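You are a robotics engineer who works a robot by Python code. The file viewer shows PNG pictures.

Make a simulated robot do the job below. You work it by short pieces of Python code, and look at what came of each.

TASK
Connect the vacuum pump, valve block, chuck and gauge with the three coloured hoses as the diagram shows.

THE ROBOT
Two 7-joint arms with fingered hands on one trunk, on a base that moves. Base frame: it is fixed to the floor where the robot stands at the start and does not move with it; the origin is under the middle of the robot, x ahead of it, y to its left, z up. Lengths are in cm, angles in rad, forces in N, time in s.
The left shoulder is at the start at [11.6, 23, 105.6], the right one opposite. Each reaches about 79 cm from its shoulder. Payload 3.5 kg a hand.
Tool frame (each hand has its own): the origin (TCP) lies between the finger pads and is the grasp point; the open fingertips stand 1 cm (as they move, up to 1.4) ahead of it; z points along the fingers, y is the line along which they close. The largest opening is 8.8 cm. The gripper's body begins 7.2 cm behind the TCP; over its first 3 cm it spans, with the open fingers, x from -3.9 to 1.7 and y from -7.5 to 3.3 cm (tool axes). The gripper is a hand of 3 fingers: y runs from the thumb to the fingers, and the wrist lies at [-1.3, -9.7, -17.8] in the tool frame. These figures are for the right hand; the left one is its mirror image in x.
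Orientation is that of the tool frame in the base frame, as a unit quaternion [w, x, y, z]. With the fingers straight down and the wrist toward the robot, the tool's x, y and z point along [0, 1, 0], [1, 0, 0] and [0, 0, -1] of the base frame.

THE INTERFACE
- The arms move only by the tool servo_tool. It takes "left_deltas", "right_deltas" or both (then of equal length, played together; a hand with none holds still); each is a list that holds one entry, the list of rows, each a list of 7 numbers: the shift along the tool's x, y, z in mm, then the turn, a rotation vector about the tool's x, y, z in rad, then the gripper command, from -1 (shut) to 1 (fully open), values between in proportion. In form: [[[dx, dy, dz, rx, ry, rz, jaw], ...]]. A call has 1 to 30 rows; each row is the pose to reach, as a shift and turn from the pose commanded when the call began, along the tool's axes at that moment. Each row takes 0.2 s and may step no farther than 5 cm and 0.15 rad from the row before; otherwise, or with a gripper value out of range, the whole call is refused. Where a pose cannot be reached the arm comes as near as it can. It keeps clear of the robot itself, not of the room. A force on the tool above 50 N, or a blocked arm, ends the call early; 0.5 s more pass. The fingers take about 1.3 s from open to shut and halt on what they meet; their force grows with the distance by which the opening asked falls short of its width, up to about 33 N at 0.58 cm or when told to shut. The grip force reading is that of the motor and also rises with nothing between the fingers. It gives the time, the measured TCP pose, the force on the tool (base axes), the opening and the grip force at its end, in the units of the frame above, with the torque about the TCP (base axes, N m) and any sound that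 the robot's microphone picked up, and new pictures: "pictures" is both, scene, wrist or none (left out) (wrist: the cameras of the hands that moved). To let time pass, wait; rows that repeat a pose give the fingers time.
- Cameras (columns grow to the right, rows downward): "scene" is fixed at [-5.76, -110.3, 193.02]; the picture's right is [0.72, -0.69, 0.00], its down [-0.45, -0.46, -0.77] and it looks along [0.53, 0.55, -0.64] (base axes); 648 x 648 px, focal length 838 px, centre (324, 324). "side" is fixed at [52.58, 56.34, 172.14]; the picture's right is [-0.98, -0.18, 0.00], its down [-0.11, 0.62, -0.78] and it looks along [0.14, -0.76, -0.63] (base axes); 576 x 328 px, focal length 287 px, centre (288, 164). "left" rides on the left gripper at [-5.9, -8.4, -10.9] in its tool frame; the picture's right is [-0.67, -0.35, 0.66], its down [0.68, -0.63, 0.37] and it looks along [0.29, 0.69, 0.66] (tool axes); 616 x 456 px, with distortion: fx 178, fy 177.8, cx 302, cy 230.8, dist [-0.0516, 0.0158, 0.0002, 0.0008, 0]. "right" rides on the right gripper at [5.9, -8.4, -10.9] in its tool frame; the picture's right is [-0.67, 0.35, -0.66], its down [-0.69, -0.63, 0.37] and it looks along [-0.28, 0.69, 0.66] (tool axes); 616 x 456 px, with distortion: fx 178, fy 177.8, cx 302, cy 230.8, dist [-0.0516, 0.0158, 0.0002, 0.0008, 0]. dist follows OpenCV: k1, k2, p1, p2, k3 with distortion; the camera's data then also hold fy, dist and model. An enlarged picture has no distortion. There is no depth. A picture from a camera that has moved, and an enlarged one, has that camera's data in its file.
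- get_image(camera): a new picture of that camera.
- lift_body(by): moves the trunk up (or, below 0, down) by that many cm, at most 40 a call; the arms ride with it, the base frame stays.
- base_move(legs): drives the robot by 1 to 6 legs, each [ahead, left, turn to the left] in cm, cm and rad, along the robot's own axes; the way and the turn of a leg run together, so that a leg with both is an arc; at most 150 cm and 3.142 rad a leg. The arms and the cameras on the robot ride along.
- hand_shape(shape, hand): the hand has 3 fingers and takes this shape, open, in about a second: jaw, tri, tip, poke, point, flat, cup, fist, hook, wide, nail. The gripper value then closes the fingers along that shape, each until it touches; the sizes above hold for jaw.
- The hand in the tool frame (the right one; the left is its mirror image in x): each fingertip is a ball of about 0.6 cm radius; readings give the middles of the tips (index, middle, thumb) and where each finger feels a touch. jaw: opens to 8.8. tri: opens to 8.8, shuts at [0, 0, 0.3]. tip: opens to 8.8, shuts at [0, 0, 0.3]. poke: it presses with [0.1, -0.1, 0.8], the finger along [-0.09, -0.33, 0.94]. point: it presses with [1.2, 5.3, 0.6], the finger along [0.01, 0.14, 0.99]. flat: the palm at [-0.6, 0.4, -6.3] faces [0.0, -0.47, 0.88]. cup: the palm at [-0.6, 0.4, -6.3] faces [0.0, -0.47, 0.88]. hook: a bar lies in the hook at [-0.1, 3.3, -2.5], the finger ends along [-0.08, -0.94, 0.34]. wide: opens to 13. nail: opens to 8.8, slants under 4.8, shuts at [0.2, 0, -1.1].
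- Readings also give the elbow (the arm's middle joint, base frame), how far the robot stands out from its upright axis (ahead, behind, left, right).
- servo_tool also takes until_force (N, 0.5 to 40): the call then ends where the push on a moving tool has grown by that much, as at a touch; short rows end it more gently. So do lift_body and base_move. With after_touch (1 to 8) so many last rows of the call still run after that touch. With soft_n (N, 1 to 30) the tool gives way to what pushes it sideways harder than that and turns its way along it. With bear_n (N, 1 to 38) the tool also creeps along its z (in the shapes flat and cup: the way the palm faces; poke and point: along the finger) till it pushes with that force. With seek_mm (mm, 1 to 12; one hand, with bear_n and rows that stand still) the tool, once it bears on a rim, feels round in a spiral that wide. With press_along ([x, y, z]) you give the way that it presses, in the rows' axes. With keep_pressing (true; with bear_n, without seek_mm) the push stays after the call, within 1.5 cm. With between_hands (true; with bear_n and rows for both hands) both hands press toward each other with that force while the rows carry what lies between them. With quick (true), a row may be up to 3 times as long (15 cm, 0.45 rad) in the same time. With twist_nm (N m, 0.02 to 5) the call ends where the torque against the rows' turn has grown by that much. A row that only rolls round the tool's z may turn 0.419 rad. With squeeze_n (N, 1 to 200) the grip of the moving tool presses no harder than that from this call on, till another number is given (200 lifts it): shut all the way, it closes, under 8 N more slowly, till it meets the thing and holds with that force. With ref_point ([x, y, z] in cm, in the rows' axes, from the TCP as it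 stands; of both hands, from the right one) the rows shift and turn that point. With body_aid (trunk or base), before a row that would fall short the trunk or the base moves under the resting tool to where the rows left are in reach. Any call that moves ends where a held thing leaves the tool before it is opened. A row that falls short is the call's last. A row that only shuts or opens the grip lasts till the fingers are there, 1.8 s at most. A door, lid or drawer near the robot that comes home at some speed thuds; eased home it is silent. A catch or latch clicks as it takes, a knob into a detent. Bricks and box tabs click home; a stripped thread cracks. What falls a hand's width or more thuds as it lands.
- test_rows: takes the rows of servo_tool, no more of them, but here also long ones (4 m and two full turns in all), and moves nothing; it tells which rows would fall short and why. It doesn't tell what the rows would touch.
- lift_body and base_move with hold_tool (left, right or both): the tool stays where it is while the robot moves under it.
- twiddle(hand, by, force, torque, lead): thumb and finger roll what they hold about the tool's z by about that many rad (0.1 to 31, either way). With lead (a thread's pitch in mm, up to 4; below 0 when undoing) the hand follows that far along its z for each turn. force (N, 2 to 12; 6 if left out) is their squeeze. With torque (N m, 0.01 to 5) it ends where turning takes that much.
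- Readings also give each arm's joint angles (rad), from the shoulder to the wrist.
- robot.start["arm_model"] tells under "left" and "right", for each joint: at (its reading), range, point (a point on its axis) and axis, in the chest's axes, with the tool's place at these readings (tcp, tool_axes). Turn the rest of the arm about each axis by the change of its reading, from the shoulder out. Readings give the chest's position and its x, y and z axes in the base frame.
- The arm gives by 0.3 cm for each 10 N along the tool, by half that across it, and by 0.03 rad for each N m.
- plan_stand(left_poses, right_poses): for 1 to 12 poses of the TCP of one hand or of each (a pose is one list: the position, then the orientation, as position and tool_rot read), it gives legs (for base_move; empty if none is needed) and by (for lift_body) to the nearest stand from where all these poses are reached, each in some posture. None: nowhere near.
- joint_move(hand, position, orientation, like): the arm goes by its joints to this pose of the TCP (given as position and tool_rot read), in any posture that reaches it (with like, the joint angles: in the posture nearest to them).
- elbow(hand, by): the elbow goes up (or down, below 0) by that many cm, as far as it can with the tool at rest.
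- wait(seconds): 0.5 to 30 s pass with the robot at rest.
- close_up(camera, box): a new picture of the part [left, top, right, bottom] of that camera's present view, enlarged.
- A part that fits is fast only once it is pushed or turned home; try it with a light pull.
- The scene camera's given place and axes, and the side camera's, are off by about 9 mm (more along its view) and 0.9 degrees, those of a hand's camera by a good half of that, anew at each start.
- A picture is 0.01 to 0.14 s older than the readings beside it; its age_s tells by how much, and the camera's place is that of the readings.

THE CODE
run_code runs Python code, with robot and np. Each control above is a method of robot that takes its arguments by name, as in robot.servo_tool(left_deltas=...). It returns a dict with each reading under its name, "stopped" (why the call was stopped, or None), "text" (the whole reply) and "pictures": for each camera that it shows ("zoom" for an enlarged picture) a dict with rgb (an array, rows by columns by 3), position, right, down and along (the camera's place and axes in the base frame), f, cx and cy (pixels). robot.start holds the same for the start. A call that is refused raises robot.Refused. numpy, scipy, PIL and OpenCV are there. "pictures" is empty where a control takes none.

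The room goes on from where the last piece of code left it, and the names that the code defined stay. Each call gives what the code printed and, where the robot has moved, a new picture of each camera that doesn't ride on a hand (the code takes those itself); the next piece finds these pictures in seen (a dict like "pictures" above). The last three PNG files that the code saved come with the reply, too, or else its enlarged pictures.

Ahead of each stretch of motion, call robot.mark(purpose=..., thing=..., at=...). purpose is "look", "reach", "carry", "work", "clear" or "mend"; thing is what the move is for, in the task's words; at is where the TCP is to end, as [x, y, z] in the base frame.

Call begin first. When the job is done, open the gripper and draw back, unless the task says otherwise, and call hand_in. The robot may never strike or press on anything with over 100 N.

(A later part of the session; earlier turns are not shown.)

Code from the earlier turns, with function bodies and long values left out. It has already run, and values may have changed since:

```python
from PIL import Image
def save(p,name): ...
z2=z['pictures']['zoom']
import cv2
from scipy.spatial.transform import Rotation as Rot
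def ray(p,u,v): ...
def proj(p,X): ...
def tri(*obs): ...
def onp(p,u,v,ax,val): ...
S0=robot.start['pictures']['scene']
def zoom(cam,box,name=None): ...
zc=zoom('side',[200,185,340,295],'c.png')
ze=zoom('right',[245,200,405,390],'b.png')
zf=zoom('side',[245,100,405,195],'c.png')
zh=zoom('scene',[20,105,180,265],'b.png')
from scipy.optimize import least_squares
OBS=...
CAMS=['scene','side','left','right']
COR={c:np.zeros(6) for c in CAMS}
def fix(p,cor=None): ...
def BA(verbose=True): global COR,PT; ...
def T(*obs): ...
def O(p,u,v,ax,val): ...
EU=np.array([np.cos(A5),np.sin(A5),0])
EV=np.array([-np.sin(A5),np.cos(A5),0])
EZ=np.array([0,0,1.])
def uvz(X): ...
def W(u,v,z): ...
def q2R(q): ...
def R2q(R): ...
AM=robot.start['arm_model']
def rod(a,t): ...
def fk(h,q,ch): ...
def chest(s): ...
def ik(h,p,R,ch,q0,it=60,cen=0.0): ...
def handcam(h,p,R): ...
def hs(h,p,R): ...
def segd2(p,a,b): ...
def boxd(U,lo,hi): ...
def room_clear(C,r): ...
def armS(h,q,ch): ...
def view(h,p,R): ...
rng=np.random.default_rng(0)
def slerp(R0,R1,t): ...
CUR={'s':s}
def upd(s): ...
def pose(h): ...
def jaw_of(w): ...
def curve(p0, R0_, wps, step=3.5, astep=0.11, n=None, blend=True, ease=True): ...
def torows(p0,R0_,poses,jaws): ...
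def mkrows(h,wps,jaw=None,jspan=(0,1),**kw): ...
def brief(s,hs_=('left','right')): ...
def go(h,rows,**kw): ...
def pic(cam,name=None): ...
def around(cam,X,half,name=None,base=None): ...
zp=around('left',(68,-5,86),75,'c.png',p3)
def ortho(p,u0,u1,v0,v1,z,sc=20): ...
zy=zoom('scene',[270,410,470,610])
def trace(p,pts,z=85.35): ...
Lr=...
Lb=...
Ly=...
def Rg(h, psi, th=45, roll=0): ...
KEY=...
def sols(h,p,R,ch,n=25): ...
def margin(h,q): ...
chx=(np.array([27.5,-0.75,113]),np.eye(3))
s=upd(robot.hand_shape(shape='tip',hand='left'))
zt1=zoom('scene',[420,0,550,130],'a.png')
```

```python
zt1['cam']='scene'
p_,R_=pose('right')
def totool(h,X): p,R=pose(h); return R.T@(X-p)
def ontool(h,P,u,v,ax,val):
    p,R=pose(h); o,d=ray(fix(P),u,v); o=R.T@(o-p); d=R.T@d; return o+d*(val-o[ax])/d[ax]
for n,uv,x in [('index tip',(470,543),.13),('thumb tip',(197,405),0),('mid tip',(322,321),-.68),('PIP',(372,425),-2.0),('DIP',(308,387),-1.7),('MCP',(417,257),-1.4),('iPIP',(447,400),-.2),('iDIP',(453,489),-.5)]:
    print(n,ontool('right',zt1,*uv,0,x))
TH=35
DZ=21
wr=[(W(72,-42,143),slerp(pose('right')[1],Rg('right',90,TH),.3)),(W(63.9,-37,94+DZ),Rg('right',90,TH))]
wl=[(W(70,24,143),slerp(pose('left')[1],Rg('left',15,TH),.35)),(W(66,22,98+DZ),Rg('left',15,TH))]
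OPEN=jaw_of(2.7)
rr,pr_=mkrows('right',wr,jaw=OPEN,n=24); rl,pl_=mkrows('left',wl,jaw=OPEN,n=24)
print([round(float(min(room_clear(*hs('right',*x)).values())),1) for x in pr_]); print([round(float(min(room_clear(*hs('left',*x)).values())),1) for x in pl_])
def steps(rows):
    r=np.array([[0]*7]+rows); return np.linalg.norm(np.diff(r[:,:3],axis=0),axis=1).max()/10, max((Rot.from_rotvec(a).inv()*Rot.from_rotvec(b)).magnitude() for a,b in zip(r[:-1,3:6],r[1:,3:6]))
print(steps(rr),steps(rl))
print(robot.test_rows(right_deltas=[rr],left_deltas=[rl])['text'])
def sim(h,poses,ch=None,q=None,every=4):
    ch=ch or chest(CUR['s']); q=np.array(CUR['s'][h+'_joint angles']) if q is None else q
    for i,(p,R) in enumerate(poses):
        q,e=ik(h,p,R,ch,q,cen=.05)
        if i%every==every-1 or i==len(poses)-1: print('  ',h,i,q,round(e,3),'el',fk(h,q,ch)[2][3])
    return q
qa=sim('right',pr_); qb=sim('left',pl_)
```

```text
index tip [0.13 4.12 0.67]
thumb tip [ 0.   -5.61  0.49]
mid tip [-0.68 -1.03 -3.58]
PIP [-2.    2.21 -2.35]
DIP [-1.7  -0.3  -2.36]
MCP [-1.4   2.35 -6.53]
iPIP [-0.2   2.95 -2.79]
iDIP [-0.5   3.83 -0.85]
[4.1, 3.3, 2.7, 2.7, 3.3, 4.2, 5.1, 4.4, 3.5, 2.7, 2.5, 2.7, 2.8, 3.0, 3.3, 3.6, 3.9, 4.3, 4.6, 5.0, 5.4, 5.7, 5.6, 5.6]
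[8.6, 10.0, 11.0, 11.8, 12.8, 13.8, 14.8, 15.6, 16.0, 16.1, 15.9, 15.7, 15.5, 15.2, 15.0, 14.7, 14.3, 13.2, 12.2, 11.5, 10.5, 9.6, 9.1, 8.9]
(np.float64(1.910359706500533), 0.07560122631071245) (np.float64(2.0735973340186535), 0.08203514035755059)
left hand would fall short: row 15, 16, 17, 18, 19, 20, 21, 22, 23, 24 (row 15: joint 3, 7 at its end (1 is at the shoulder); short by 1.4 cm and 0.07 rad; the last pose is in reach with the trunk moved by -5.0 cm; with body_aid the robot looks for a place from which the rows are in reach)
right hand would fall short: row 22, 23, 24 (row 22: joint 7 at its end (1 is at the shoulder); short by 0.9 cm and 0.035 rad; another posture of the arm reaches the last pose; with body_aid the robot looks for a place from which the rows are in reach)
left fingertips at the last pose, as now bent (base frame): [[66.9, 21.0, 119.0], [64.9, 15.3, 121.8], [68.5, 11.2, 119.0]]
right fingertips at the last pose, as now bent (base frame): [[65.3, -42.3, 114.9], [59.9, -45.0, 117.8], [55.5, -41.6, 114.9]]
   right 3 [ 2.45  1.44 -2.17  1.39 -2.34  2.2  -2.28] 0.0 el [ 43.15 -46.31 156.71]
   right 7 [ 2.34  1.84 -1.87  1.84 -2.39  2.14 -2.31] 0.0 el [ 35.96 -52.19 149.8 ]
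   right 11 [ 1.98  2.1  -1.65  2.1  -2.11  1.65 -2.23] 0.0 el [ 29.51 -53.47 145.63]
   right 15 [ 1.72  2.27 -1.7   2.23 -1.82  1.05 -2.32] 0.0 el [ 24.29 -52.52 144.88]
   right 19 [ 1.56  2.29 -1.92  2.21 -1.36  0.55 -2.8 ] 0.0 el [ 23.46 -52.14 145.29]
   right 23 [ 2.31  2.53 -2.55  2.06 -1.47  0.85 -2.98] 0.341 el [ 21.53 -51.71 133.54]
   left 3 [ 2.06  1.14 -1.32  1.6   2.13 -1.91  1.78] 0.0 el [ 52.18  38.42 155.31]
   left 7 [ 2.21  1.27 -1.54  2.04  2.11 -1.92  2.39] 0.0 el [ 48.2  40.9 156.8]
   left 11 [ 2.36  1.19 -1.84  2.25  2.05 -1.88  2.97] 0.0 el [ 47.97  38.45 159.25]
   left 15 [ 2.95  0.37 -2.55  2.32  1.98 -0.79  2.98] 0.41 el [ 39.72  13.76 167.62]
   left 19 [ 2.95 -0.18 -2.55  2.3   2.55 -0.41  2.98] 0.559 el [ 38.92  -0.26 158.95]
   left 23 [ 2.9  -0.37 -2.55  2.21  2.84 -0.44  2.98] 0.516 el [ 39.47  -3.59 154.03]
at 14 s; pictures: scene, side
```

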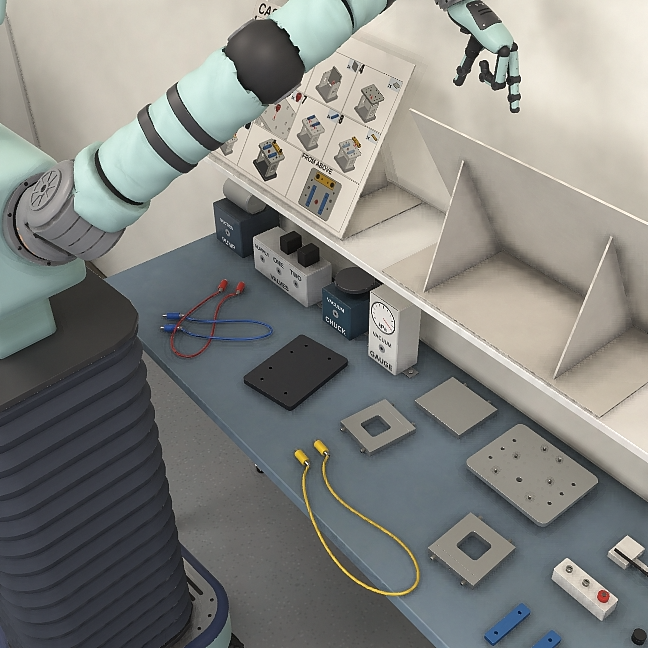

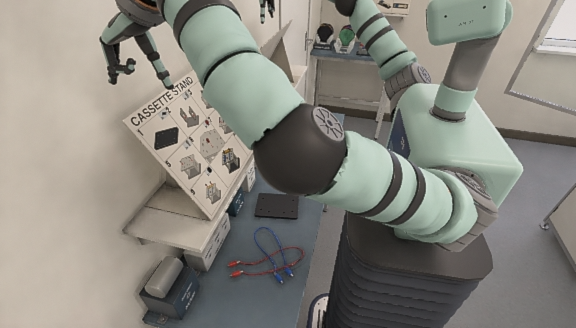

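```python
def swivel(h,P):
    S,E,Wr=P[1],P[3],P[5]; n=(Wr-S)/np.linalg.norm(Wr-S); dn=-EZ-(-EZ@n)*n; dn/=np.linalg.norm(dn); out=np.cross(dn,n)*(1 if h=='right' else -1)
    e=E-S; return np.arctan2(e@out,e@dn)   # 0 = down, pi/2 = outward
def iks(h,p,R,ch,q0,phi,it=40):
    q=np.array(q0,float)
    for k in range(it):
        pp,RR,P,A=fk(h,q,ch); f=swivel(h,P); d=(phi-f+np.pi)%(2*np.pi)-np.pi
        e=np.r_[(p-pp)/20,Rot.from_matrix(R@RR.T).as_rotvec(),d*.5]
        if np.linalg.norm(e)<2e-3: break
        js=np.zeros(7)
        for i in range(4):
            P2=P.copy(); P2[i+1:]=(P[i+1:]-P[i])@rod(A[i],1e-4).T+P[i]; js[i]=(swivel(h,P2)-f)/1e-4*.5
        J=np.vstack([np.cross(A,pp-P).T/20,A.T,js]); dq=J.T@np.linalg.solve(J@J.T+5e-4*np.eye(7),e)
        q=q+dq*min(1,.5/max(np.abs(dq).max(),1e-9))
    q[4:]=(q[4:]+np.pi)%(2*np.pi)-np.pi
    return q,np.linalg.norm(e)
def scan(h,p,R,ch,phis=(30,50,70,90,110)):
    out={}
    for ph in phis:
        for sg in(1,-1):
            for k in range(8):
                q0=np.r_[1.1,.6,-np.radians(ph),1.6,rng.uniform(-3,3),sg*rng.uniform(.5,2.3),rng.uniform(-3,3)]
                q,e=iks(h,p,R,ch,q0,np.radians(ph))
                if e<5e-3 and q[5]*sg>0 and q[3]>0: out[ph,sg]=q; break
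    return out
chx=(np.array([27.5,-0.75,114]),np.eye(3))
for h in KEY:
    for n,p,psi in KEY[h]:
        o=scan(h,p,Rg(h,psi,TH),chx,(30,60,90)); print(h,n)
        for (ph,sg),q in sorted(o.items(),key=lambda x:(x[0][1],x[0][0])): print('    ',ph,q,'m %.2f'%margin(h,q),'el',fk(h,q,chx)[2][3].round(0))
```

```text
right yelB
     30 [-0.23  0.42  0.61  2.11  1.76 -1.81  0.68] m 0.40 el [ 26. -38.  87.]
     60 [-0.44  0.82  0.39  2.1   1.74 -1.23  0.59] m 0.41 el [ 22. -47.  96.]
     90 [-0.6   1.24  0.21  2.09  1.79 -0.68  0.46] m 0.42 el [ 23. -53. 107.]
     30 [-0.23  0.42  0.61  2.11 -2.52  1.81  2.69] m 0.31 el [ 26. -38.  87.]
     60 [-0.44  0.82  0.39  2.1  -2.09  1.23  3.05] m -0.05 el [ 22. -47.  96.]
     90 [-0.6   1.24  0.21  2.09 -1.7   0.68 -3.03] m -0.03 el [ 23. -53. 107.]
right gauge
     30 [ 0.53  0.37 -0.31  1.77  0.65 -2.51  3.02] m -0.02 el [ 50. -33.  91.]
     60 [ 0.72  0.72 -0.71  1.78  1.21 -2.61 -2.73] m 0.26 el [ 53. -41.  99.]
     90 [ 1.08  0.95 -1.25  1.8   1.43 -2.3  -2.54] m 0.46 el [ 56. -43. 109.]
     30 [ 0.53  0.37 -0.31  1.77  1.8   2.51 -2.1 ] m 0.35 el [ 50. -33.  91.]
     60 [ 0.72  0.72 -0.71  1.78  2.21  2.61 -1.73] m 0.25 el [ 53. -41.  99.]
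     90 [ 1.08  0.95 -1.25  1.8   2.89  2.3  -1.08] m -0.03 el [ 56. -43. 109.]
right blueA
     30 [ 0.53  0.19 -0.69  1.81  1.32 -1.47  0.86] m 0.59 el [ 49. -27.  89.]
     60 [ 0.83  0.46 -1.04  1.82  1.35 -1.03  0.99] m 0.69 el [ 56. -32.  97.]
     90 [ 1.21  0.58 -1.48  1.83  1.27 -0.57  1.17] m 0.69 el [ 61. -33. 107.]
     30 [ 0.53  0.19 -0.69  1.81 -2.67  1.47 -3.13] m -0.12 el [ 49. -27.  89.]
     60 [ 0.83  0.46 -1.04  1.82 -2.35  1.03 -2.71] m 0.29 el [ 56. -32.  97.]
     90 [ 1.21  0.58 -1.48  1.83 -2.16  0.57 -2.27] m 0.69 el [ 61. -33. 107.]
right two
     30 [ 0.98 -0.14 -0.61  1.08  0.79 -2.71 -2.67] m 0.15 el [ 56. -15.  98.]
     60 [ 1.17  0.05 -1.    1.09  1.44 -2.78 -2.3 ] m 0.08 el [ 60. -18. 103.]
     90 [ 1.41  0.15 -1.41  1.1   1.71 -2.45 -2.3 ] m 0.41 el [ 62. -19. 109.]
     30 [ 0.98 -0.14 -0.61  1.08  1.61  2.71 -1.85] m 0.15 el [ 56. -15.  98.]
     60 [ 1.17  0.05 -1.    1.09  2.13  2.78 -1.6 ] m 0.08 el [ 60. -18. 103.]
     90 [ 1.41  0.15 -1.41  1.1   2.95  2.45 -1.05] m -0.09 el [ 62. -18. 109.]
right blueB
     30 [ 0.44  0.26 -0.68  1.96  1.34 -1.52  0.9 ] m 0.55 el [ 47. -30.  88.]
     60 [ 0.75  0.55 -1.03  1.97  1.31 -1.06  1.03] m 0.54 el [ 54. -36.  96.]
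     90 [ 1.16  0.68 -1.49  1.98  1.15 -0.59  1.27] m 0.53 el [ 60. -36. 107.]
     30 [ 0.44  0.26 -0.68  1.96 -2.69  1.52 -3.13] m -0.12 el [ 47. -30.  88.]
     60 [ 0.75  0.55 -1.03  1.97 -2.4   1.06 -2.67] m 0.33 el [ 54. -36.  96.]
     90 [ 1.16  0.68 -1.49  1.98 -2.29  0.59 -2.17] m 0.53 el [ 60. -36. 107.]
right chuck
     30 [ 0.73  0.15 -0.54  1.55  0.88 -2.85 -2.77] m 0.02 el [ 54. -25.  93.]
     90 [ 1.27  0.57 -1.38  1.57  1.7  -2.51 -2.24] m 0.35 el [ 62. -32. 109.]
     30 [ 0.73  0.15 -0.54  1.55  1.46  2.84 -2.19] m 0.02 el [ 54. -25.  93.]
     90 [ 1.27  0.57 -1.38  1.57  2.86  2.51 -1.08] m 0.01 el [ 62. -32. 109.]
right yelA
     30 [-0.32  0.34  0.68  2.21  1.82 -1.88  0.68] m 0.30 el [ 23. -36.  87.]
     60 [-0.56  0.74  0.47  2.2   1.76 -1.27  0.55] m 0.32 el [ 18. -45.  95.]
     90 [-0.76  1.16  0.32  2.18  1.77 -0.69  0.42] m 0.33 el [ 19. -52. 107.]
     30 [-0.32  0.34  0.68  2.21 -2.52  1.88  2.62] m 0.30 el [ 23. -36.  87.]
     60 [-0.56  0.74  0.47  2.2  -2.09  1.27  2.99] m 0.01 el [ 18. -45.  95.]
     90 [-0.76  1.16  0.32  2.18 -1.72  0.69 -3.08] m -0.07 el [ 19. -52. 107.]
right one
     30 [ 1.18 -0.31 -0.55  0.68  0.59 -2.42 -2.78] m 0.09 el [ 56.  -9. 103.]
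     60 [ 1.31 -0.19 -0.98  0.69  1.16 -2.44 -2.57] m 0.22 el [ 58. -10. 106.]
     90 [ 1.48 -0.12 -1.4   0.69  1.59 -2.29 -2.51] m 0.28 el [ 59. -11. 110.]
     30 [ 1.18 -0.31 -0.55  0.68  1.88  2.42 -1.49] m 0.09 el [ 56.  -9. 103.]
     60 [ 1.31 -0.19 -0.98  0.69  2.42  2.45 -1.32] m 0.22 el [ 58. -10. 106.]
     90 [ 1.48 -0.12 -1.4   0.7   3.06  2.29 -1.03] m -0.20 el [ 59. -11. 110.]
left redA
     90 [ 1.29  0.33 -1.46  1.4   2.35 -2.99 -1.41] m -0.13 el [ 62.  23. 107.]
     90 [ 1.29  0.33 -1.46  1.4   2.66  2.98 -1.1 ] m -0.12 el [ 62.  23. 107.]
left hold
left pump
     30 [ 0.66  0.28 -0.4   1.6   0.52 -2.29  2.85] m 0.15 el [53. 28. 93.]
     60 [ 0.86  0.58 -0.81  1.61  1.02 -2.35 -2.99] m 0.01 el [ 56.  34. 100.]
     90 [ 1.19  0.77 -1.31  1.62  1.3  -2.12 -2.76] m 0.24 el [ 59.  36. 109.]
     30 [ 0.66  0.28 -0.4   1.6   1.99  2.29 -1.96] m 0.57 el [53. 28. 93.]
     60 [ 0.86  0.58 -0.81  1.61  2.41  2.35 -1.6 ] m 0.45 el [ 56.  34. 100.]
     90 [ 1.19  0.77 -1.31  1.62  2.99  2.12 -1.08] m -0.13 el [ 59.  36. 109.]
left redB
     90 [ 1.33  0.2  -1.45  1.17  2.13 -2.78 -1.7 ] m 0.09 el [ 62.  19. 107.]
     90 [ 1.33  0.2  -1.45  1.17  2.83  2.78 -1.  ] m 0.03 el [ 62.  19. 107.]
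left supply
     30 [ 0.82  0.04 -0.58  1.39  0.62 -2.51 -3.08] m -0.08 el [55. 20. 95.]
     60 [ 1.04  0.28 -0.97  1.4   1.22 -2.59 -2.64] m 0.27 el [ 60.  24. 101.]
     90 [ 1.33  0.41 -1.4   1.41  1.51 -2.31 -2.51] m 0.49 el [ 63.  25. 109.]
     30 [ 0.82  0.04 -0.58  1.39  1.78  2.51 -1.92] m 0.36 el [55. 20. 95.]
     60 [ 1.04  0.28 -0.97  1.4   2.25  2.59 -1.61] m 0.27 el [ 60.  24. 101.]
     90 [ 1.33  0.41 -1.4   1.41  2.96  2.31 -1.06] m -0.10 el [ 63.  25. 109.]
at 14 s; pictures: none, as the robot has not moved
```

```python
def ik2(h,p,R,ch,q0,it=25):
    m=AM[h]; q=np.array(q0,float)
    for k in range(it):
        pp,RR,P,A=fk(h,q,ch); e=np.r_[(p-pp)/20,Rot.from_matrix(R@RR.T).as_rotvec()]
        J=np.vstack([np.cross(A,pp-P).T/20,A.T]); Ji=J.T@np.linalg.inv(J@J.T+5e-4*np.eye(6)); dq=Ji@e
        g=np.maximum(0,.7-(q-m['lo']))**2-np.maximum(0,.7-(m['hi']-q))**2
        if k<it-6: dq+=(np.eye(7)-np.linalg.pinv(J)@J)@(g*.25)
        q=np.clip(q+dq*min(1,0.3/max(np.abs(dq).max(),1e-9)),m['lo']+.02,m['hi']-.02)
    return q,np.linalg.norm(e)
def runseq(h,seq,ch,q):
    p,R=seq[0][1:]; q,e=ik2(h,p,R,ch,q,60); print('  ',seq[0][0],q,round(e,3),'el',fk(h,q,ch)[2][3].round(0))
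    for n,p1,R1 in seq[1:]:
        poses,_=curve(p,R,[(p1,R1)],ease=False); mm=9;em=0;cl=99;dj=0
        for pp,RR in poses:
            q1,e=ik2(h,pp,RR,ch,q); dj=max(dj,np.abs(q1-q).max()); q=q1; mm=min(mm,margin(h,q)); em=max(em,e); cl=min(cl,min(room_clear(*armS(h,q,ch)).values()))
        print('  ',n,q,'m %.2f e %.3f cl %.1f dj %.2f'%(mm,em,cl,dj),'el',fk(h,q,ch)[2][3].round(0)); p,R=p1,R1
    return q
chx=(np.array([27.5,-0.75,117]),np.eye(3))
print(Rg('right',0,TH,25)@np.array([-1.3,-9.7,-17.8]),Rg('left',0,TH,-25)@np.array([1.3,-9.7,-17.8]))
RO=20
seqR=[(n,p,Rg('right',psi,TH,RO if psi==0 else 0)) for n,p,psi in KEY['right']]
for q in([-0.6,1.24,0.21,2.09,1.79,-0.68,0.46],[1.28,1.99,-2.29,2.13,-2.24,-0.49,-1.64],[0,1.6,-.6,2.1,-1.7,.5,-2.7]):
    print('right'); runseq('right',seqR,chx,q)
Rp=Rg('left',28,TH); fa=Rp@np.array([0,.6,.8]); ax=np.cross(fa,-EZ); RH=rod(ax/np.linalg.norm(ax),np.arccos(-fa[2]))@Rp
seqL=[('redA',W(76.7,17.3,86),Rp),('hold',W(55,26,92),RH),('pump',W(84.7,29.1,89.8),Rg('left',0,TH,-RO)),('redB',W(79.2,14.3,86),Rp),('supply',W(84.7,15.5,89.8),Rg('left',0,TH,-RO))]
for q in([1.84,0.14,-2.22,1.43,2.2,-1.87,-1.89],[1.74,0.08,-2.1,1.21,-2.31,2.03,-0.15]):
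    print('left'); runseq('left',seqL,chx,q)
```

```text
[-10.98   3.92  16.64] [-11.49  -1.95  16.64]
right
   yelB [-0.55  1.18  0.12  2.04  1.75 -0.67  0.4 ] 0.0 el [ 23. -52. 107.]
   gauge [ 0.44  0.05  0.12  1.79  0.38 -2.16  2.56] m 0.35 e 0.000 cl 4.2 dj 0.30 el [ 47. -25.  91.]
   blueA [ 0.59  0.29 -0.84  1.75  1.31 -1.24  0.82] m 0.40 e 0.000 cl 5.2 dj 0.09 el [ 51. -30.  94.]
   two [ 0.71 -0.38 -0.1   1.29 -0.03 -2.11  2.96] m 0.02 e 0.051 cl 4.2 dj 0.13 el [ 50. -11.  97.]
   blueB [ 0.76  0.56 -1.13  1.92  1.26 -0.92  0.99] m 0.03 e 0.000 cl 5.3 dj 0.13 el [ 54. -36. 100.]
   chuck [ 0.53 -0.2  -0.04  1.65  0.13 -2.16  2.73] m 0.20 e 0.000 cl 4.2 dj 0.12 el [ 48. -17.  93.]
   yelA [-0.71  1.13  0.22  2.13  1.74 -0.66  0.35] m 0.20 e 0.000 cl 5.7 dj 0.34 el [ 19. -51. 108.]
   one [ 0.85 -0.38 -0.03  1.05 -0.12 -2.05  2.98] m 0.02 e 0.361 cl 4.4 dj 0.44 el [ 52. -10. 100.]
right
   yelB [ 1.01  1.83 -1.97  2.08 -1.84 -0.3  -2.14] 0.0 el [ 35. -54. 124.]
   gauge [ 1.59  1.05 -2.01  1.82  1.33 -1.3  -2.59] m 0.08 e 0.000 cl 2.5 dj 0.44 el [ 57. -42. 124.]
   blueA [ 1.78  0.34 -2.24  1.76 -0.9  -0.33 -2.54] m 0.20 e 0.000 cl 3.7 dj 0.17 el [ 63. -22. 123.]
   two [ 1.69  0.29 -1.91  1.32  1.76 -1.54 -2.39] m 0.24 e 0.000 cl 1.9 dj 0.18 el [ 63. -21. 121.]
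   blueB [ 1.82  0.37 -2.32  1.91 -0.78 -0.47 -2.6 ] m 0.21 e 0.000 cl 2.8 dj 0.14 el [ 63. -22. 125.]
   chuck [ 1.63  0.69 -1.93  1.67  1.54 -1.49 -2.39] m 0.19 e 0.000 cl 1.7 dj 0.13 el [ 62. -33. 122.]
   yelA [ 0.95  1.9  -2.    2.17 -1.74 -0.36 -2.3 ] m 0.02 e 0.005 cl 3.3 dj 0.48 el [ 33. -54. 125.]
   one [ 1.59  0.12 -1.73  1.05  1.74 -1.72 -2.44] m 0.02 e 0.015 cl 2.9 dj 0.64 el [ 62. -16. 117.]
right
   yelB [-0.57  1.33  0.04  2.03 -1.57  0.48 -2.98] 0.078 el [ 24. -54. 111.]
   gauge [ 1.64  1.03 -2.08  1.82 -2.5   1.26 -0.13] m 0.02 e 0.244 cl 2.3 dj 0.40 el [ 57. -42. 125.]
   blueA [ 1.04  0.54 -1.37  1.77 -2.2   0.66 -2.44] m 0.02 e 0.474 cl 3.5 dj 0.35 el [ 59. -33. 105.]
   two [ 1.74  0.27 -1.98  1.32 -2.2   1.47 -0.12] m 0.02 e 0.362 cl 1.8 dj 0.41 el [ 63. -20. 122.]
   blueB [ 0.98  0.64 -1.38  1.92 -2.31  0.67 -2.37] m 0.02 e 0.617 cl 2.8 dj 0.64 el [ 58. -36. 105.]
   chuck [ 1.73  0.65 -2.07  1.67 -2.34  1.36 -0.02] m 0.02 e 0.494 cl 1.3 dj 0.39 el [ 62. -31. 125.]
   yelA [-0.73  1.79 -0.19  2.13 -1.96 -0.2  -2.13] m 0.02 e 0.836 cl 3.0 dj 1.12 el [ 30. -54. 123.]
   one [ 1.73  0.08 -1.95  1.05 -2.15  1.53 -0.23] m 0.02 e 0.665 cl 2.5 dj 0.87 el [ 62. -14. 120.]
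left
   redA [ 1.61  0.23 -2.    1.33  2.11 -2.04 -1.98] 0.0 el [ 63.  18. 118.]
   hold [ 1.44  1.43 -1.74  2.49  1.73 -1.38 -2.26] m 0.02 e 0.159 cl 6.8 dj 0.23 el [ 48.  48. 124.]
   pump [ 1.54  0.88 -1.89  1.63  1.35 -1.27 -2.78] m 0.04 e 0.000 cl 3.4 dj 0.13 el [ 60.  37. 122.]
   redB [ 1.58  0.11 -1.96  1.09  2.12 -2.08 -2.08] m 0.39 e 0.000 cl 3.8 dj 0.17 el [ 62.  15. 116.]
   supply [ 1.52  0.56 -1.73  1.51  1.48 -1.56 -2.58] m 0.42 e 0.000 cl 3.3 dj 0.12 el [ 63.  28. 119.]
left
   redA [ 1.64  0.21 -2.05  1.33 -2.31  1.97 -0.17] 0.0 el [ 63.  17. 118.]
   hold [ 1.57  1.41 -1.9   2.49 -2.17  1.29  0.14] m 0.02 e 0.156 cl 6.6 dj 0.23 el [ 49.  48. 126.]
   pump [ 1.65  0.84 -2.04  1.63 -2.41  1.17 -0.25] m 0.04 e 0.000 cl 3.1 dj 0.13 el [ 60.  35. 124.]
   redB [ 1.63  0.09 -2.05  1.09 -2.28  1.99 -0.29] m 0.47 e 0.000 cl 3.4 dj 0.17 el [ 62.  14. 117.]
   supply [ 1.7   0.5  -1.99  1.51 -2.33  1.33 -0.18] m 0.53 e 0.000 cl 2.5 dj 0.12 el [ 63.  25. 123.]
at 14 s; pictures: none, as the robot has not moved
```

```python
def armS(h,q,ch):
    p,R,P,A=fk(h,q,ch); C=[P[1]+(P[3]-P[1])*t for t in np.linspace(.3,1,5)]+[P[3]+(P[5]-P[3])*t for t in np.linspace(.15,1,7)]
    return np.array(C),np.r_[np.full(4,4.3),5,np.full(7,4.2)]
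ch=chest(CUR['s'])
GR=(W(66,-37,94+19),Rg('right',90,TH)); GL=(W(67,22,99+19),Rg('left',15,TH))
qR,e=ik2('right',*GR,ch,[1.01,1.83,-1.97,2.08,-1.84,-0.3,-2.14],60); print(qR,e,fk('right',qR,ch)[2][3])
qL,e=ik2('left',*GL,ch,[1.6,0.8,-2.,1.9,1.8,-1.7,-2.2],60); print(qL,e,fk('left',qL,ch)[2][3])
for h,q1 in(('right',qR),('left',qL)):
    q0=np.array(CUR['s'][h+'_joint angles'])
    for t in np.linspace(0,1,11):
        q=q0+(q1-q0)*t; p,R,P,A=fk(h,q,ch); c=room_clear(*hs(h,p,R)); k=min(c,key=c.get); print(h,round(t,1),uvz(p),k,round(c[k],1),'arm',round(min(room_clear(*armS(h,q,ch)).values()),1))
```

```text
[ 0.16  2.06 -0.95  2.04 -2.52 -0.39 -1.23] 1.6877958670358474e-14 [ 32.68 -52.69 148.21]
[ 1.98  0.63 -2.    2.18  2.16 -2.05 -1.81] 1.2459877645691494e-15 [ 60.31  26.15 150.82]
right 0.0 [ 82.99 -43.74 148.38] b2 4.4 arm 11.9
right 0.1 [ 85.47 -48.44 140.11] b2 0.3 arm 9.7
right 0.2 [ 86.91 -52.06 132.37] b2s -1.5 arm 2.6
right 0.3 [ 87.33 -54.5  125.57] b2 -4.7 arm -4.0
right 0.4 [ 86.78 -55.73 120.12] b2s -5.0 arm -4.2
right 0.5 [ 85.4  -55.75 116.23] b2s -4.6 arm -1.8
right 0.6 [ 83.29 -54.49 113.86] b2s -3.0 arm 2.5
right 0.7 [ 80.45 -51.88 112.73] b2s -2.4 arm 6.7
right 0.8 [ 76.78 -47.93 112.41] b2s -2.4 arm 10.6
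right 0.9 [ 72.04 -42.82 112.54] shelf -2.0 arm 14.0
right 1.0 [ 66. -37. 113.] shelf 3.4 arm 17.0
left 0.0 [ 82.11  24.16 153.18] wall 8.5 arm 21.4
left 0.1 [ 81.37  23.19 149.23] b1 7.5 arm 20.9
left 0.2 [ 80.65  22.64 145.59] b1 6.1 arm 20.8
left 0.3 [ 79.98  22.27 142.23] b1 5.4 arm 21.2
left 0.4 [ 79.33  21.91 139.  ] b1 5.2 arm 20.3
left 0.5 [ 78.56  21.47 135.74] b1 5.3 arm 19.3
left 0.6 [ 77.49  20.98 132.33] b1 5.7 arm 18.6
left 0.7 [ 75.93  20.59 128.71] b1 6.5 arm 18.3
left 0.8 [ 73.7   20.5  124.97] b1 6.1 arm 18.5
left 0.9 [ 70.72  20.91 121.3 ] b1 6.5 arm 19.2
left 1.0 [ 67.  22. 118.] shelf 7.6 arm 19.8
at 14 s; pictures: none, as the robot has not moved
```

```python
Rmid=slerp(pose('right')[1],Rg('right',90,TH),.62)
wr=[(W(70,-41,145),slerp(pose('right')[1],Rg('right',90,TH),.25)),(W(63,-37,129),Rmid)]
rr,pr_=mkrows('right',wr,jaw=OPEN,step=3.2,astep=.1)
print(len(rr),steps(rr),[round(float(min(room_clear(*hs('right',*x)).values())),1) for x in pr_])
t=robot.test_rows(right_deltas=[rr]); print(t['text'])
if 'every row' in t['text']:
    robot.mark(purpose='reach',thing='yellow hose plug',at=[float(x) for x in W(63.9,-32.8,86)])
    s=go('right',rr); print(s['right_fingertips'])
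    ch=chest(s); q0=np.array(s['right_joint angles'])
    GR=(W(65,-37,113),Rg('right',90,TH))
    for ph in(115,125,135):
        qR,e=iks('right',*GR,ch,[1.01,1.83,-1.97,2.08,-1.84,-0.3,-2.14],np.radians(ph)); print(ph,qR,round(e,3),fk('right',qR,ch)[2][3])
        print('   ',[(uvz(fk('right',q0+(qR-q0)*t,ch)[0]).round(0).tolist(),round(float(min(room_clear(*hs('right',*fk('right',q0+(qR-q0)*t,ch)[:2])).values())),1)) for t in np.linspace(0,1,6)])
```

```text
13 (np.float64(3.0326437160474073), 0.0947701161264815) [4.0, 3.6, 4.1, 5.6, 7.3, 7.4, 6.6, 6.1, 6.5, 7.0, 7.7, 8.3, 8.5]
every row is in reach
right fingertips at the last pose, as now bent (base frame): [[63.4, -45.0, 128.2], [58.2, -43.9, 132.4], [55.7, -38.9, 129.5]]
t 16.7 stopped None
right [59.43, -41.95, 129.1] uvz [ 62.86 -36.61 129.1 ] F [-0.8, 0.4, 0.6] T [0.01, 0.03, 0.0] open 2.47 grip 0.0 q [2.37, 2.475, -2.016, 2.431, -2.215, 1.674, -2.379] el [23.31, -52.59, 135.76]
    right joints allow a turn about the tool's z of: [5.585, -0.524]
[[0.11, 1.19, 0.07], [-0.7, -0.26, -4.13], [0.11, -1.49, 0.13]]
115 [ 1.97  2.2  -2.56  2.04  2.55 -0.44 -0.23] 0.0 [ 26.22 -53.67 141.55]
    [([62.0, -37.0, 129.0], 9.1), ([61.0, -24.0, 133.0], 13.7), ([66.0, -25.0, 141.0], 10.6), ([75.0, -36.0, 137.0], 2.0), ([74.0, -41.0, 121.0], -0.9), ([65.0, -37.0, 113.0], 4.4)]
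125 [ 1.53  2.1  -2.22  2.07  2.98 -0.36 -0.63] 0.0 [ 28.4  -53.59 144.71]
    [([62.0, -37.0, 129.0], 9.1), ([59.0, -24.0, 133.0], 14.8), ([66.0, -25.0, 142.0], 11.0), ([75.0, -36.0, 137.0], 2.1), ([73.0, -42.0, 120.0], -0.4), ([65.0, -37.0, 113.0], 4.4)]
135 [ 0.68  2.07 -1.44  2.08 -2.75 -0.36 -1.08] 0.001 [ 30.76 -53.04 147.34]
    [([62.0, -37.0, 129.0], 9.1), ([67.0, -42.0, 129.0], 5.1), ([71.0, -45.0, 128.0], 1.4), ([73.0, -44.0, 125.0], -0.9), ([71.0, -41.0, 120.0], 0.0), ([65.0, -37.0, 113.0], 4.4)]
at 17 s; pictures: scene, side
```

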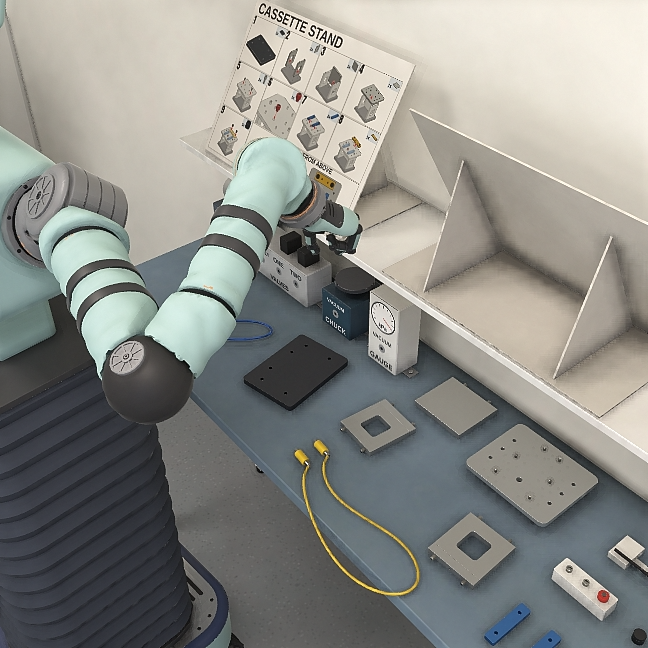

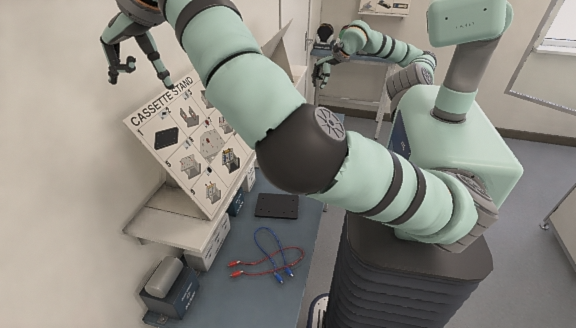

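```python
for bx,by in((24,-.75),(24,-6),(20,-6),(24,-12)):
  chx=(np.array([bx-2.6,by,117]),np.eye(3))
  for th in(35,28):
    o=[]
    for ph in(70,90,105,120):
        q,e=iks('right',W(63.9,-32.8,86),Rg('right',90,th),chx,[0,1.2,-.4,2,-1.9,.7,-2.8],np.radians(ph)); o.append((ph,q[3:].round(2).tolist()))
    print(bx,by,th,o)
```

```text
24 -0.75 35 [(70, [1.89, -1.96, 0.95, -3.12]), (90, [1.89, -1.68, 0.61, -3.01]), (105, [1.9, -1.39, 0.36, -3.03]), (120, [1.92, -0.62, 0.15, 2.72])]
24 -0.75 28 [(70, [1.96, -2.15, 0.99, -3.02]), (90, [1.96, -1.96, 0.66, -2.8]), (105, [1.97, -1.85, 0.4, -2.64]), (120, [1.99, -1.86, 0.15, -2.37])]
24 -6 35 [(70, [2.02, -2.15, 0.89, -2.86]), (90, [2.03, -2.01, 0.55, -2.61]), (105, [2.04, -2.01, 0.3, -2.34]), (120, [2.06, -2.84, 0.1, -1.29])]
24 -6 28 [(70, [2.08, -2.35, 0.98, -2.77]), (90, [2.09, -2.28, 0.66, -2.44]), (105, [2.1, -2.36, 0.44, -2.09]), (120, [2.12, -2.85, 0.27, -1.4])]
20 -6 35 [(70, [1.91, -2.12, 0.88, -2.85]), (90, [1.91, -1.95, 0.55, -2.62]), (105, [1.93, -1.9, 0.3, -2.4]), (120, [1.94, -2.53, 0.07, -1.52])]
20 -6 28 [(70, [1.96, -2.32, 0.96, -2.76]), (90, [1.97, -2.22, 0.65, -2.45]), (105, [1.99, -2.26, 0.42, -2.13]), (120, [2.0, -2.71, 0.23, -1.46])]
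24 -12 35 [(70, [2.14, -2.42, 0.87, -2.54]), (90, [2.15, -2.46, 0.58, -2.12]), (105, [2.17, -2.73, 0.41, -1.62]), (120, [2.18, 2.94, 0.35, -0.86])]
24 -12 28 [(70, [2.19, -2.6, 1.0, -2.48]), (90, [2.21, -2.64, 0.74, -2.06]), (105, [2.22, -2.82, 0.58, -1.64]), (120, [2.23, 3.09, 0.51, -1.1])]
at 17 s; pictures: none, as the robot has not moved
```

```python
TH=31
ch=chest(CUR['s']); GL=(W(66.5,22,118),Rg('left',15,TH))
qL,e=ik2('left',*GL,ch,[1.9,0.7,-2.,2.1,2.1,-2.0,-1.9],60); print(qL,e)
q0=np.array(CUR['s']['left_joint angles'])
print([round(float(min(room_clear(*hs('left',*fk('left',q0+(qL-q0)*t,ch)[:2])).values())),1) for t in np.linspace(0,1,11)])
robot.mark(purpose='reach',thing='red hose plug',at=[float(x) for x in W(76.7,17.3,86)])
s=upd(robot.joint_move(hand='left',position=[float(x) for x in GL[0]],orientation=R2q(GL[1]),like=[float(x) for x in qL])); brief(s)
for h in('left','right'):
    p,R=pose(h); print(h,[round(float(min(room_clear(*hs(h,p-EZ*d,R)).values())),1) for d in range(0,22,3)])
```

```text
[ 1.97  0.67 -1.96  2.17  2.2  -2.06 -1.89] 1.7281507777116432e-15
[8.5, 7.6, 6.3, 5.7, 5.4, 5.6, 6.0, 6.8, 6.1, 6.7, 8.1]
t 20.3 stopped None
left [68.18, 16.14, 118.03] uvz [ 66.51  22.02 118.03] F [-0.2, -0.5, 0.4] T [-0.01, -0.02, 0.01] open 8.78 grip 0.1 q [1.981, 0.66, -1.977, 2.182, 2.194, -2.037, -1.874] el [60.01, 26.93, 151.06]
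right [59.34, -41.91, 128.97] uvz [ 62.77 -36.58 128.97] F [0.8, 0.1, 0.1] T [0.0, 0.01, -0.01] open 2.58 grip 0.0 q [2.368, 2.478, -2.03, 2.436, -2.224, 1.663, -2.372] el [23.07, -52.64, 135.95]
left [8.1, 7.9, 8.3, 7.6, 6.3, 5.7, 5.9, 6.9]
right [8.8, 8.8, 8.8, 8.8, 8.2, 8.0, 8.1, 9.0]
at 20 s; pictures: scene, side
```

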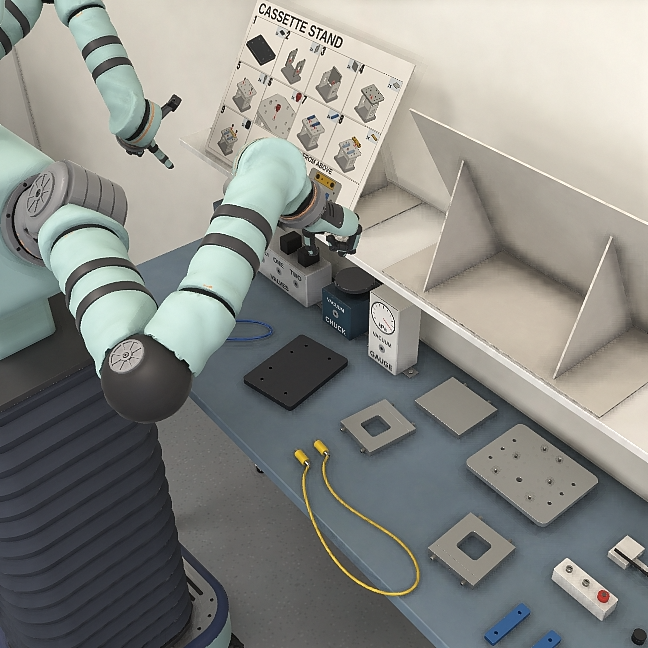

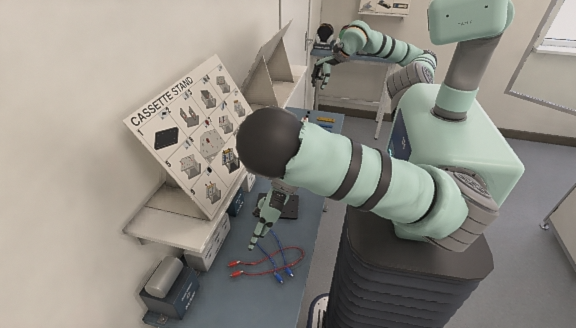

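```python
robot.mark(purpose='reach',thing='yellow hose plug',at=[float(x) for x in W(63.9,-32.8,86)])
s=upd(robot.lift_body(by=-18)); brief(s); print(s['chest position'],s['chest axes'])
p7=pic('left','a.png'); p8=pic('right','b.png')
for n in('pump','supply','one','two','chuck','gauge','redA','redB','yelA','yelB'): print(n,proj(fix(p7),PT[n]),proj(fix(p8),PT[n]))
```

```text
t 23.0 stopped None
left [68.03, 16.31, 100.26] uvz [ 66.35  22.18 100.26] F [0.4, 0.0, -0.6] T [0.02, -0.02, 0.03] open 8.78 grip 0.1 q [2.25, 0.63, -2.091, 2.295, 2.199, -1.84, -1.88] el [61.82, 24.09, 136.49]
right [59.65, -42.01, 110.89] uvz [ 63.08 -36.65 110.89] F [0.1, 0.0, -0.3] T [0.0, 0.01, 0.04] open 2.58 grip 0.0 q [1.915, 2.566, -1.583, 2.501, -1.908, 1.351, -2.309] el [20.85, -49.72, 123.3]
[30.7, -1.03, 117.79] [[0.994, 0.0017, -0.1095], [-0.0016, 1.0, 0.0008], [0.1095, -0.0006, 0.994]]
pump [445.75 234.67] [-1173.33    85.78]
supply [542.87 340.97] [-170.84  176.6 ]
one [705.82 484.61] [-47.15 186.89]
two [2470.92 1951.33] [ 25.91 192.44]
chuck [-17888552.05 -20185709.18] [124.7  198.59]
gauge [-1678.63 -2636.55] [200.65 202.77]
redA [417.09 343.19] [-298.05  263.11]
redB [454.96 370.97] [-147.21  240.17]
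yelA [  131.4  -3784.82] [243.76 331.7 ]
yelB [  -62.9  -2892.32] [245.28 308.83]
at 23 s; pictures: scene, side, a.png, b.png
```

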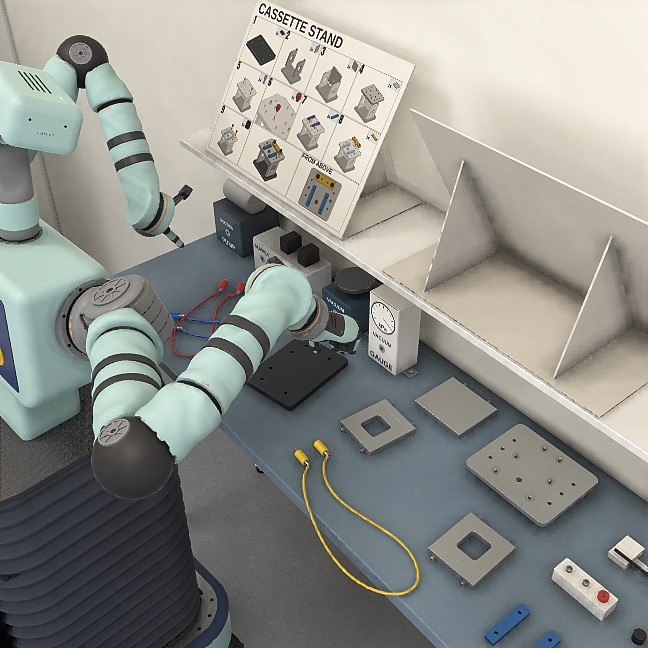

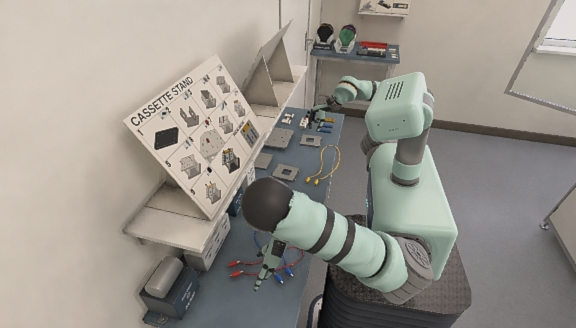

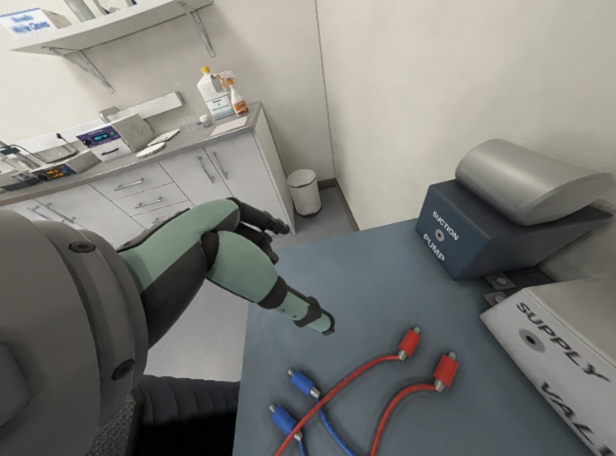

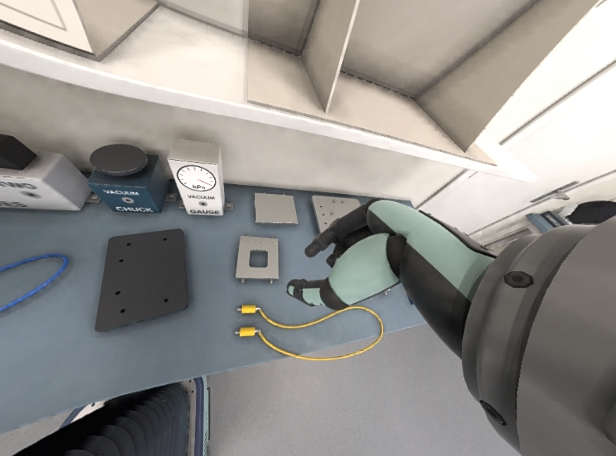

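```python
z7a=zoom('left',[380,195,590,405],'a.png'); z7b=zoom('left',[255,315,465,456],'b.png'); z8a=zoom('right',[0,140,300,345],'c.png')
```

```text
at 23 s; pictures: a.png, b.png, c.png
```

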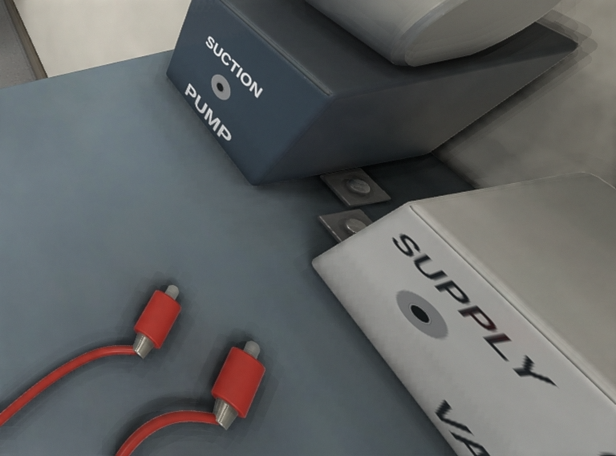

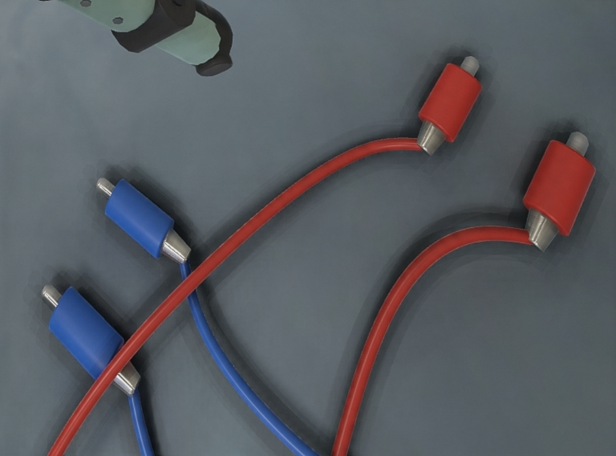

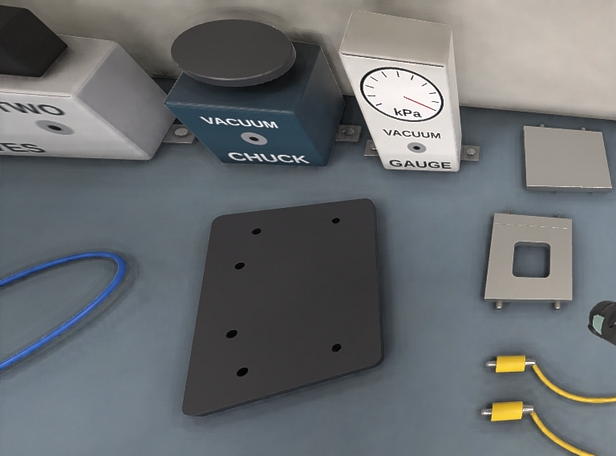

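```python
z8b=zoom('right',[215,270,330,355],'a.png'); z8c=zoom('right',[105,160,240,240],'b.png')
z8d=zoom('scene',[275,420,355,500],'c.png')
```

```text
at 23 s; pictures: a.png, b.png, c.png
```

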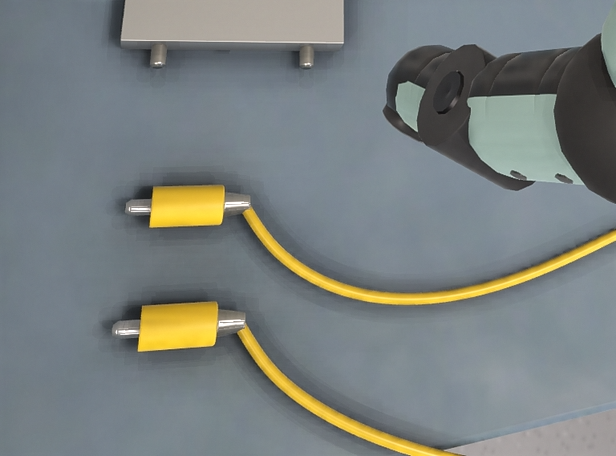

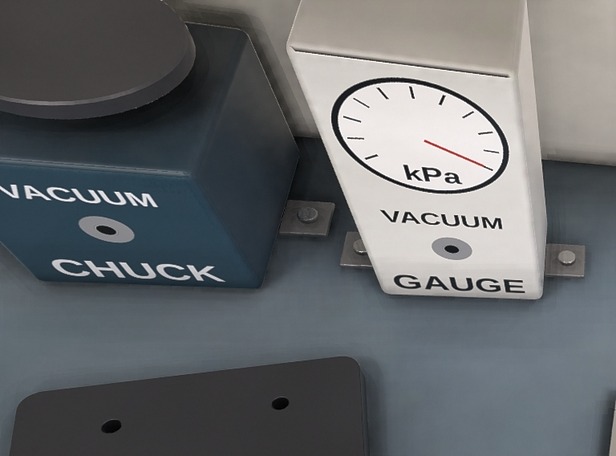

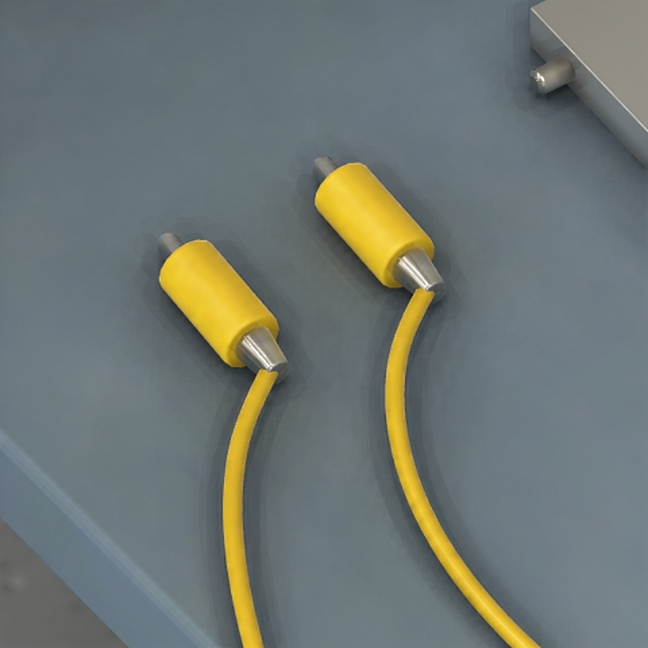

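```python
def add(n,*o): OBS.setdefault(n,[]).extend(o)
add('pump',(z7a,221,87)); add('supply',(z7a,420,314)); add('two',(z8a,55,128)); add('chuck',(z8c,107,230)); add('gauge',(z8c,451,249))
add('h1',(z8c,111,426)); add('h6',(z8c,280,403)); add('h2',(z8a,239,266)); add('h3',(z8a,232,334)); add('h4',(z8a,242,372)); add('h5',(z8a,336,348))
add('redA',(z7b,451,102)); add('redB',(z7b,560,186)); add('blueA',(z7b,139,218),(zp,369,359)); add('blueB',(z7b,87,332),(zp,451,386))
add('redA',(zp,187,204)); add('h4',(zp,571,77))
OBS['yelA']=[(z8d,219,303),(zf,257,284),(z8b,178,326)]; OBS['yelB']=[(z8d,375,225),(zf,228,277),(ze,258,206),(z8b,187,206)]
OBS.pop('b2tl',None)
PORTS=['pump','supply','one','two','chuck','gauge']; PLUGS=['redA','redB','blueA','blueB','yelA','yelB']
KNOWN=[((49.19,17.97,121.93),[(zh,128,268),(zc,486,156)]),((33.42,-12.79,123.45),[(zf,540,186)])]
def BA(verbose=True,thr=2.5):
    global COR,PT,VIEWC
    names=list(OBS); X0=[PT[n] if n in PT else tri(*[(fix(p),u,v) for p,u,v in OBS[n]])[0] for n in names]
    key=lambda p:(p['cam'],)+tuple(np.round(p['position'],1))
    views=sorted({key(p) for n in names for p,u,v in OBS[n] if p['cam'] in('left','right')}); nb=24+3*len(names)
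    def res(x,lab=False):
        cor={c:x[6*i:6*i+6] for i,c in enumerate(CAMS)}; r=[];L=[]; cache={}
        def F(p):
            if id(p) not in cache:
                c=cor
                if key(p) in views: j=views.index(key(p)); c={p['cam']:cor[p['cam']]+x[nb+6*j:nb+6*j+6]}
                cache[id(p)]=fix(p,c)
            return cache[id(p)]
        P={n:x[24+3*i:27+3*i] for i,n in enumerate(names)}
        for n in names:
            for p,u,v in OBS[n]:
                sg=1.2 if n not in PLUGS else 2.0
                if p['f']>4000: sg*=1.5
                e=(proj(F(p),P[n])-(u,v)); r+=list(e/sg); L.append((n,p['cam'],e))
        for X,ob in KNOWN:
            for p,u,v in ob:
                e=(proj(F(p),X)-(u,v)); s=0.25*p['f']/np.linalg.norm(np.array(X)-p['position']); r+=list(e/max(s,1.5)); L.append(('known',p['cam'],e))
        for c in CAMS:
            k=1 if c in('scene','side') else 0.55
            r+=list(cor[c][:3]/(0.009*k))+list(cor[c][3:]/(k*np.array([.55,.55,.9])))
        r+=list((x[nb:].reshape(-1,6)/np.array([.0015]*3+[.04]*3)).ravel())
        for G in(PORTS,PLUGS,['h1','h2','h3','h4','h5','h6']):
            zz=np.array([P[n][2] for n in G]); r+=list((zz-zz.mean())/0.03)
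        return L if lab else np.array(r)
    x0=np.concatenate([COR[c] for c in CAMS]+X0+[np.zeros(6*len(views))])
    s=least_squares(res,x0,loss='soft_l1',f_scale=2,x_scale='jac',max_nfev=25)
    COR={c:s.x[6*i:6*i+6] for i,c in enumerate(CAMS)}; PT={n:s.x[24+3*i:27+3*i] for i,n in enumerate(names)}
    sd=np.sqrt(np.diag(np.linalg.inv(s.jac.T@s.jac)))
    if verbose:
        for i,c in enumerate(CAMS): print(c,np.degrees(COR[c][:3]),COR[c][3:],'+-',sd[6*i+3:6*i+6])
        for i,n in enumerate(names):
            if n in PORTS+PLUGS+['h1']: print(n,'uvz',uvz(PT[n]),'+-',sd[24+3*i:27+3*i])
        for n,c,e in res(s.x,True):
            if np.linalg.norm(e)>thr: print('  res',n,c,e)
BA()
```

```text
scene [ 0.69 -0.87  0.4 ] [ 0.46 -0.13 -1.16] +- [0.42 0.37 0.42]
side [-0.13  0.39 -0.41] [-0.11 -0.09  0.07] +- [0.32 0.29 0.26]
left [-0.19  0.26  0.14] [ 0.16 -0.14 -0.24] +- [0.16 0.14 0.2 ]
right [-0.13 -0.55 -0.42] [-0.51 -0.12 -0.29] +- [0.2  0.17 0.19]
pump uvz [85.61 29.04 89.42] +- [0.16 0.13 0.22]
supply uvz [85.56 15.4  89.42] +- [0.16 0.11 0.22]
one uvz [85.67  9.51 89.42] +- [0.16 0.12 0.22]
two uvz [85.72  3.53 89.41] +- [0.16 0.12 0.22]
chuck uvz [85.77 -9.53 89.43] +- [0.16 0.12 0.22]
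gauge uvz [ 85.85 -23.29  89.43] +- [0.18 0.13 0.22]
h1 uvz [ 77.42 -10.59  86.31] +- [0.15 0.11 0.22]
redA uvz [75.99 17.17 85.75] +- [0.14 0.11 0.22]
redB uvz [78.46 14.14 85.74] +- [0.15 0.11 0.22]
blueA uvz [62.22 14.9  85.75] +- [0.12 0.11 0.22]
blueB uvz [59.83 11.9  85.75] +- [0.13 0.11 0.22]
yelA uvz [ 59.48 -32.74  85.74] +- [0.15 0.14 0.22]
yelB uvz [ 63.39 -33.08  85.74] +- [0.15 0.14 0.22]
  res h4 scene [ 2.13 -1.6 ]
  res h4 left [-4.12 -0.44]
  res h4 side [-1.1   2.32]
  res h4 right [ 0.03 -3.54]
  res h4 left [199.92  81.3 ]
  res redA scene [-2.52  1.07]
  res redA left [-4.08 -3.39]
  res redB left [ 2.67 -0.58]
  res blueA right [-4.82 -0.93]
  res blueA side [2.53 0.25]
  res blueA left [0.49 2.73]
  res blueA left [-4.95 -1.96]
  res blueB scene [-3.2  -0.46]
  res blueB right [-3.74 -0.6 ]
  res blueB side [2.37 1.02]
  res blueB left [-0.7   3.43]
  res blueB left [-8.13 -5.22]
  res known scene [ 2.69 -5.84]
  res known side [-4.87  0.65]
at 23 s; pictures: none, as the robot has not moved
```

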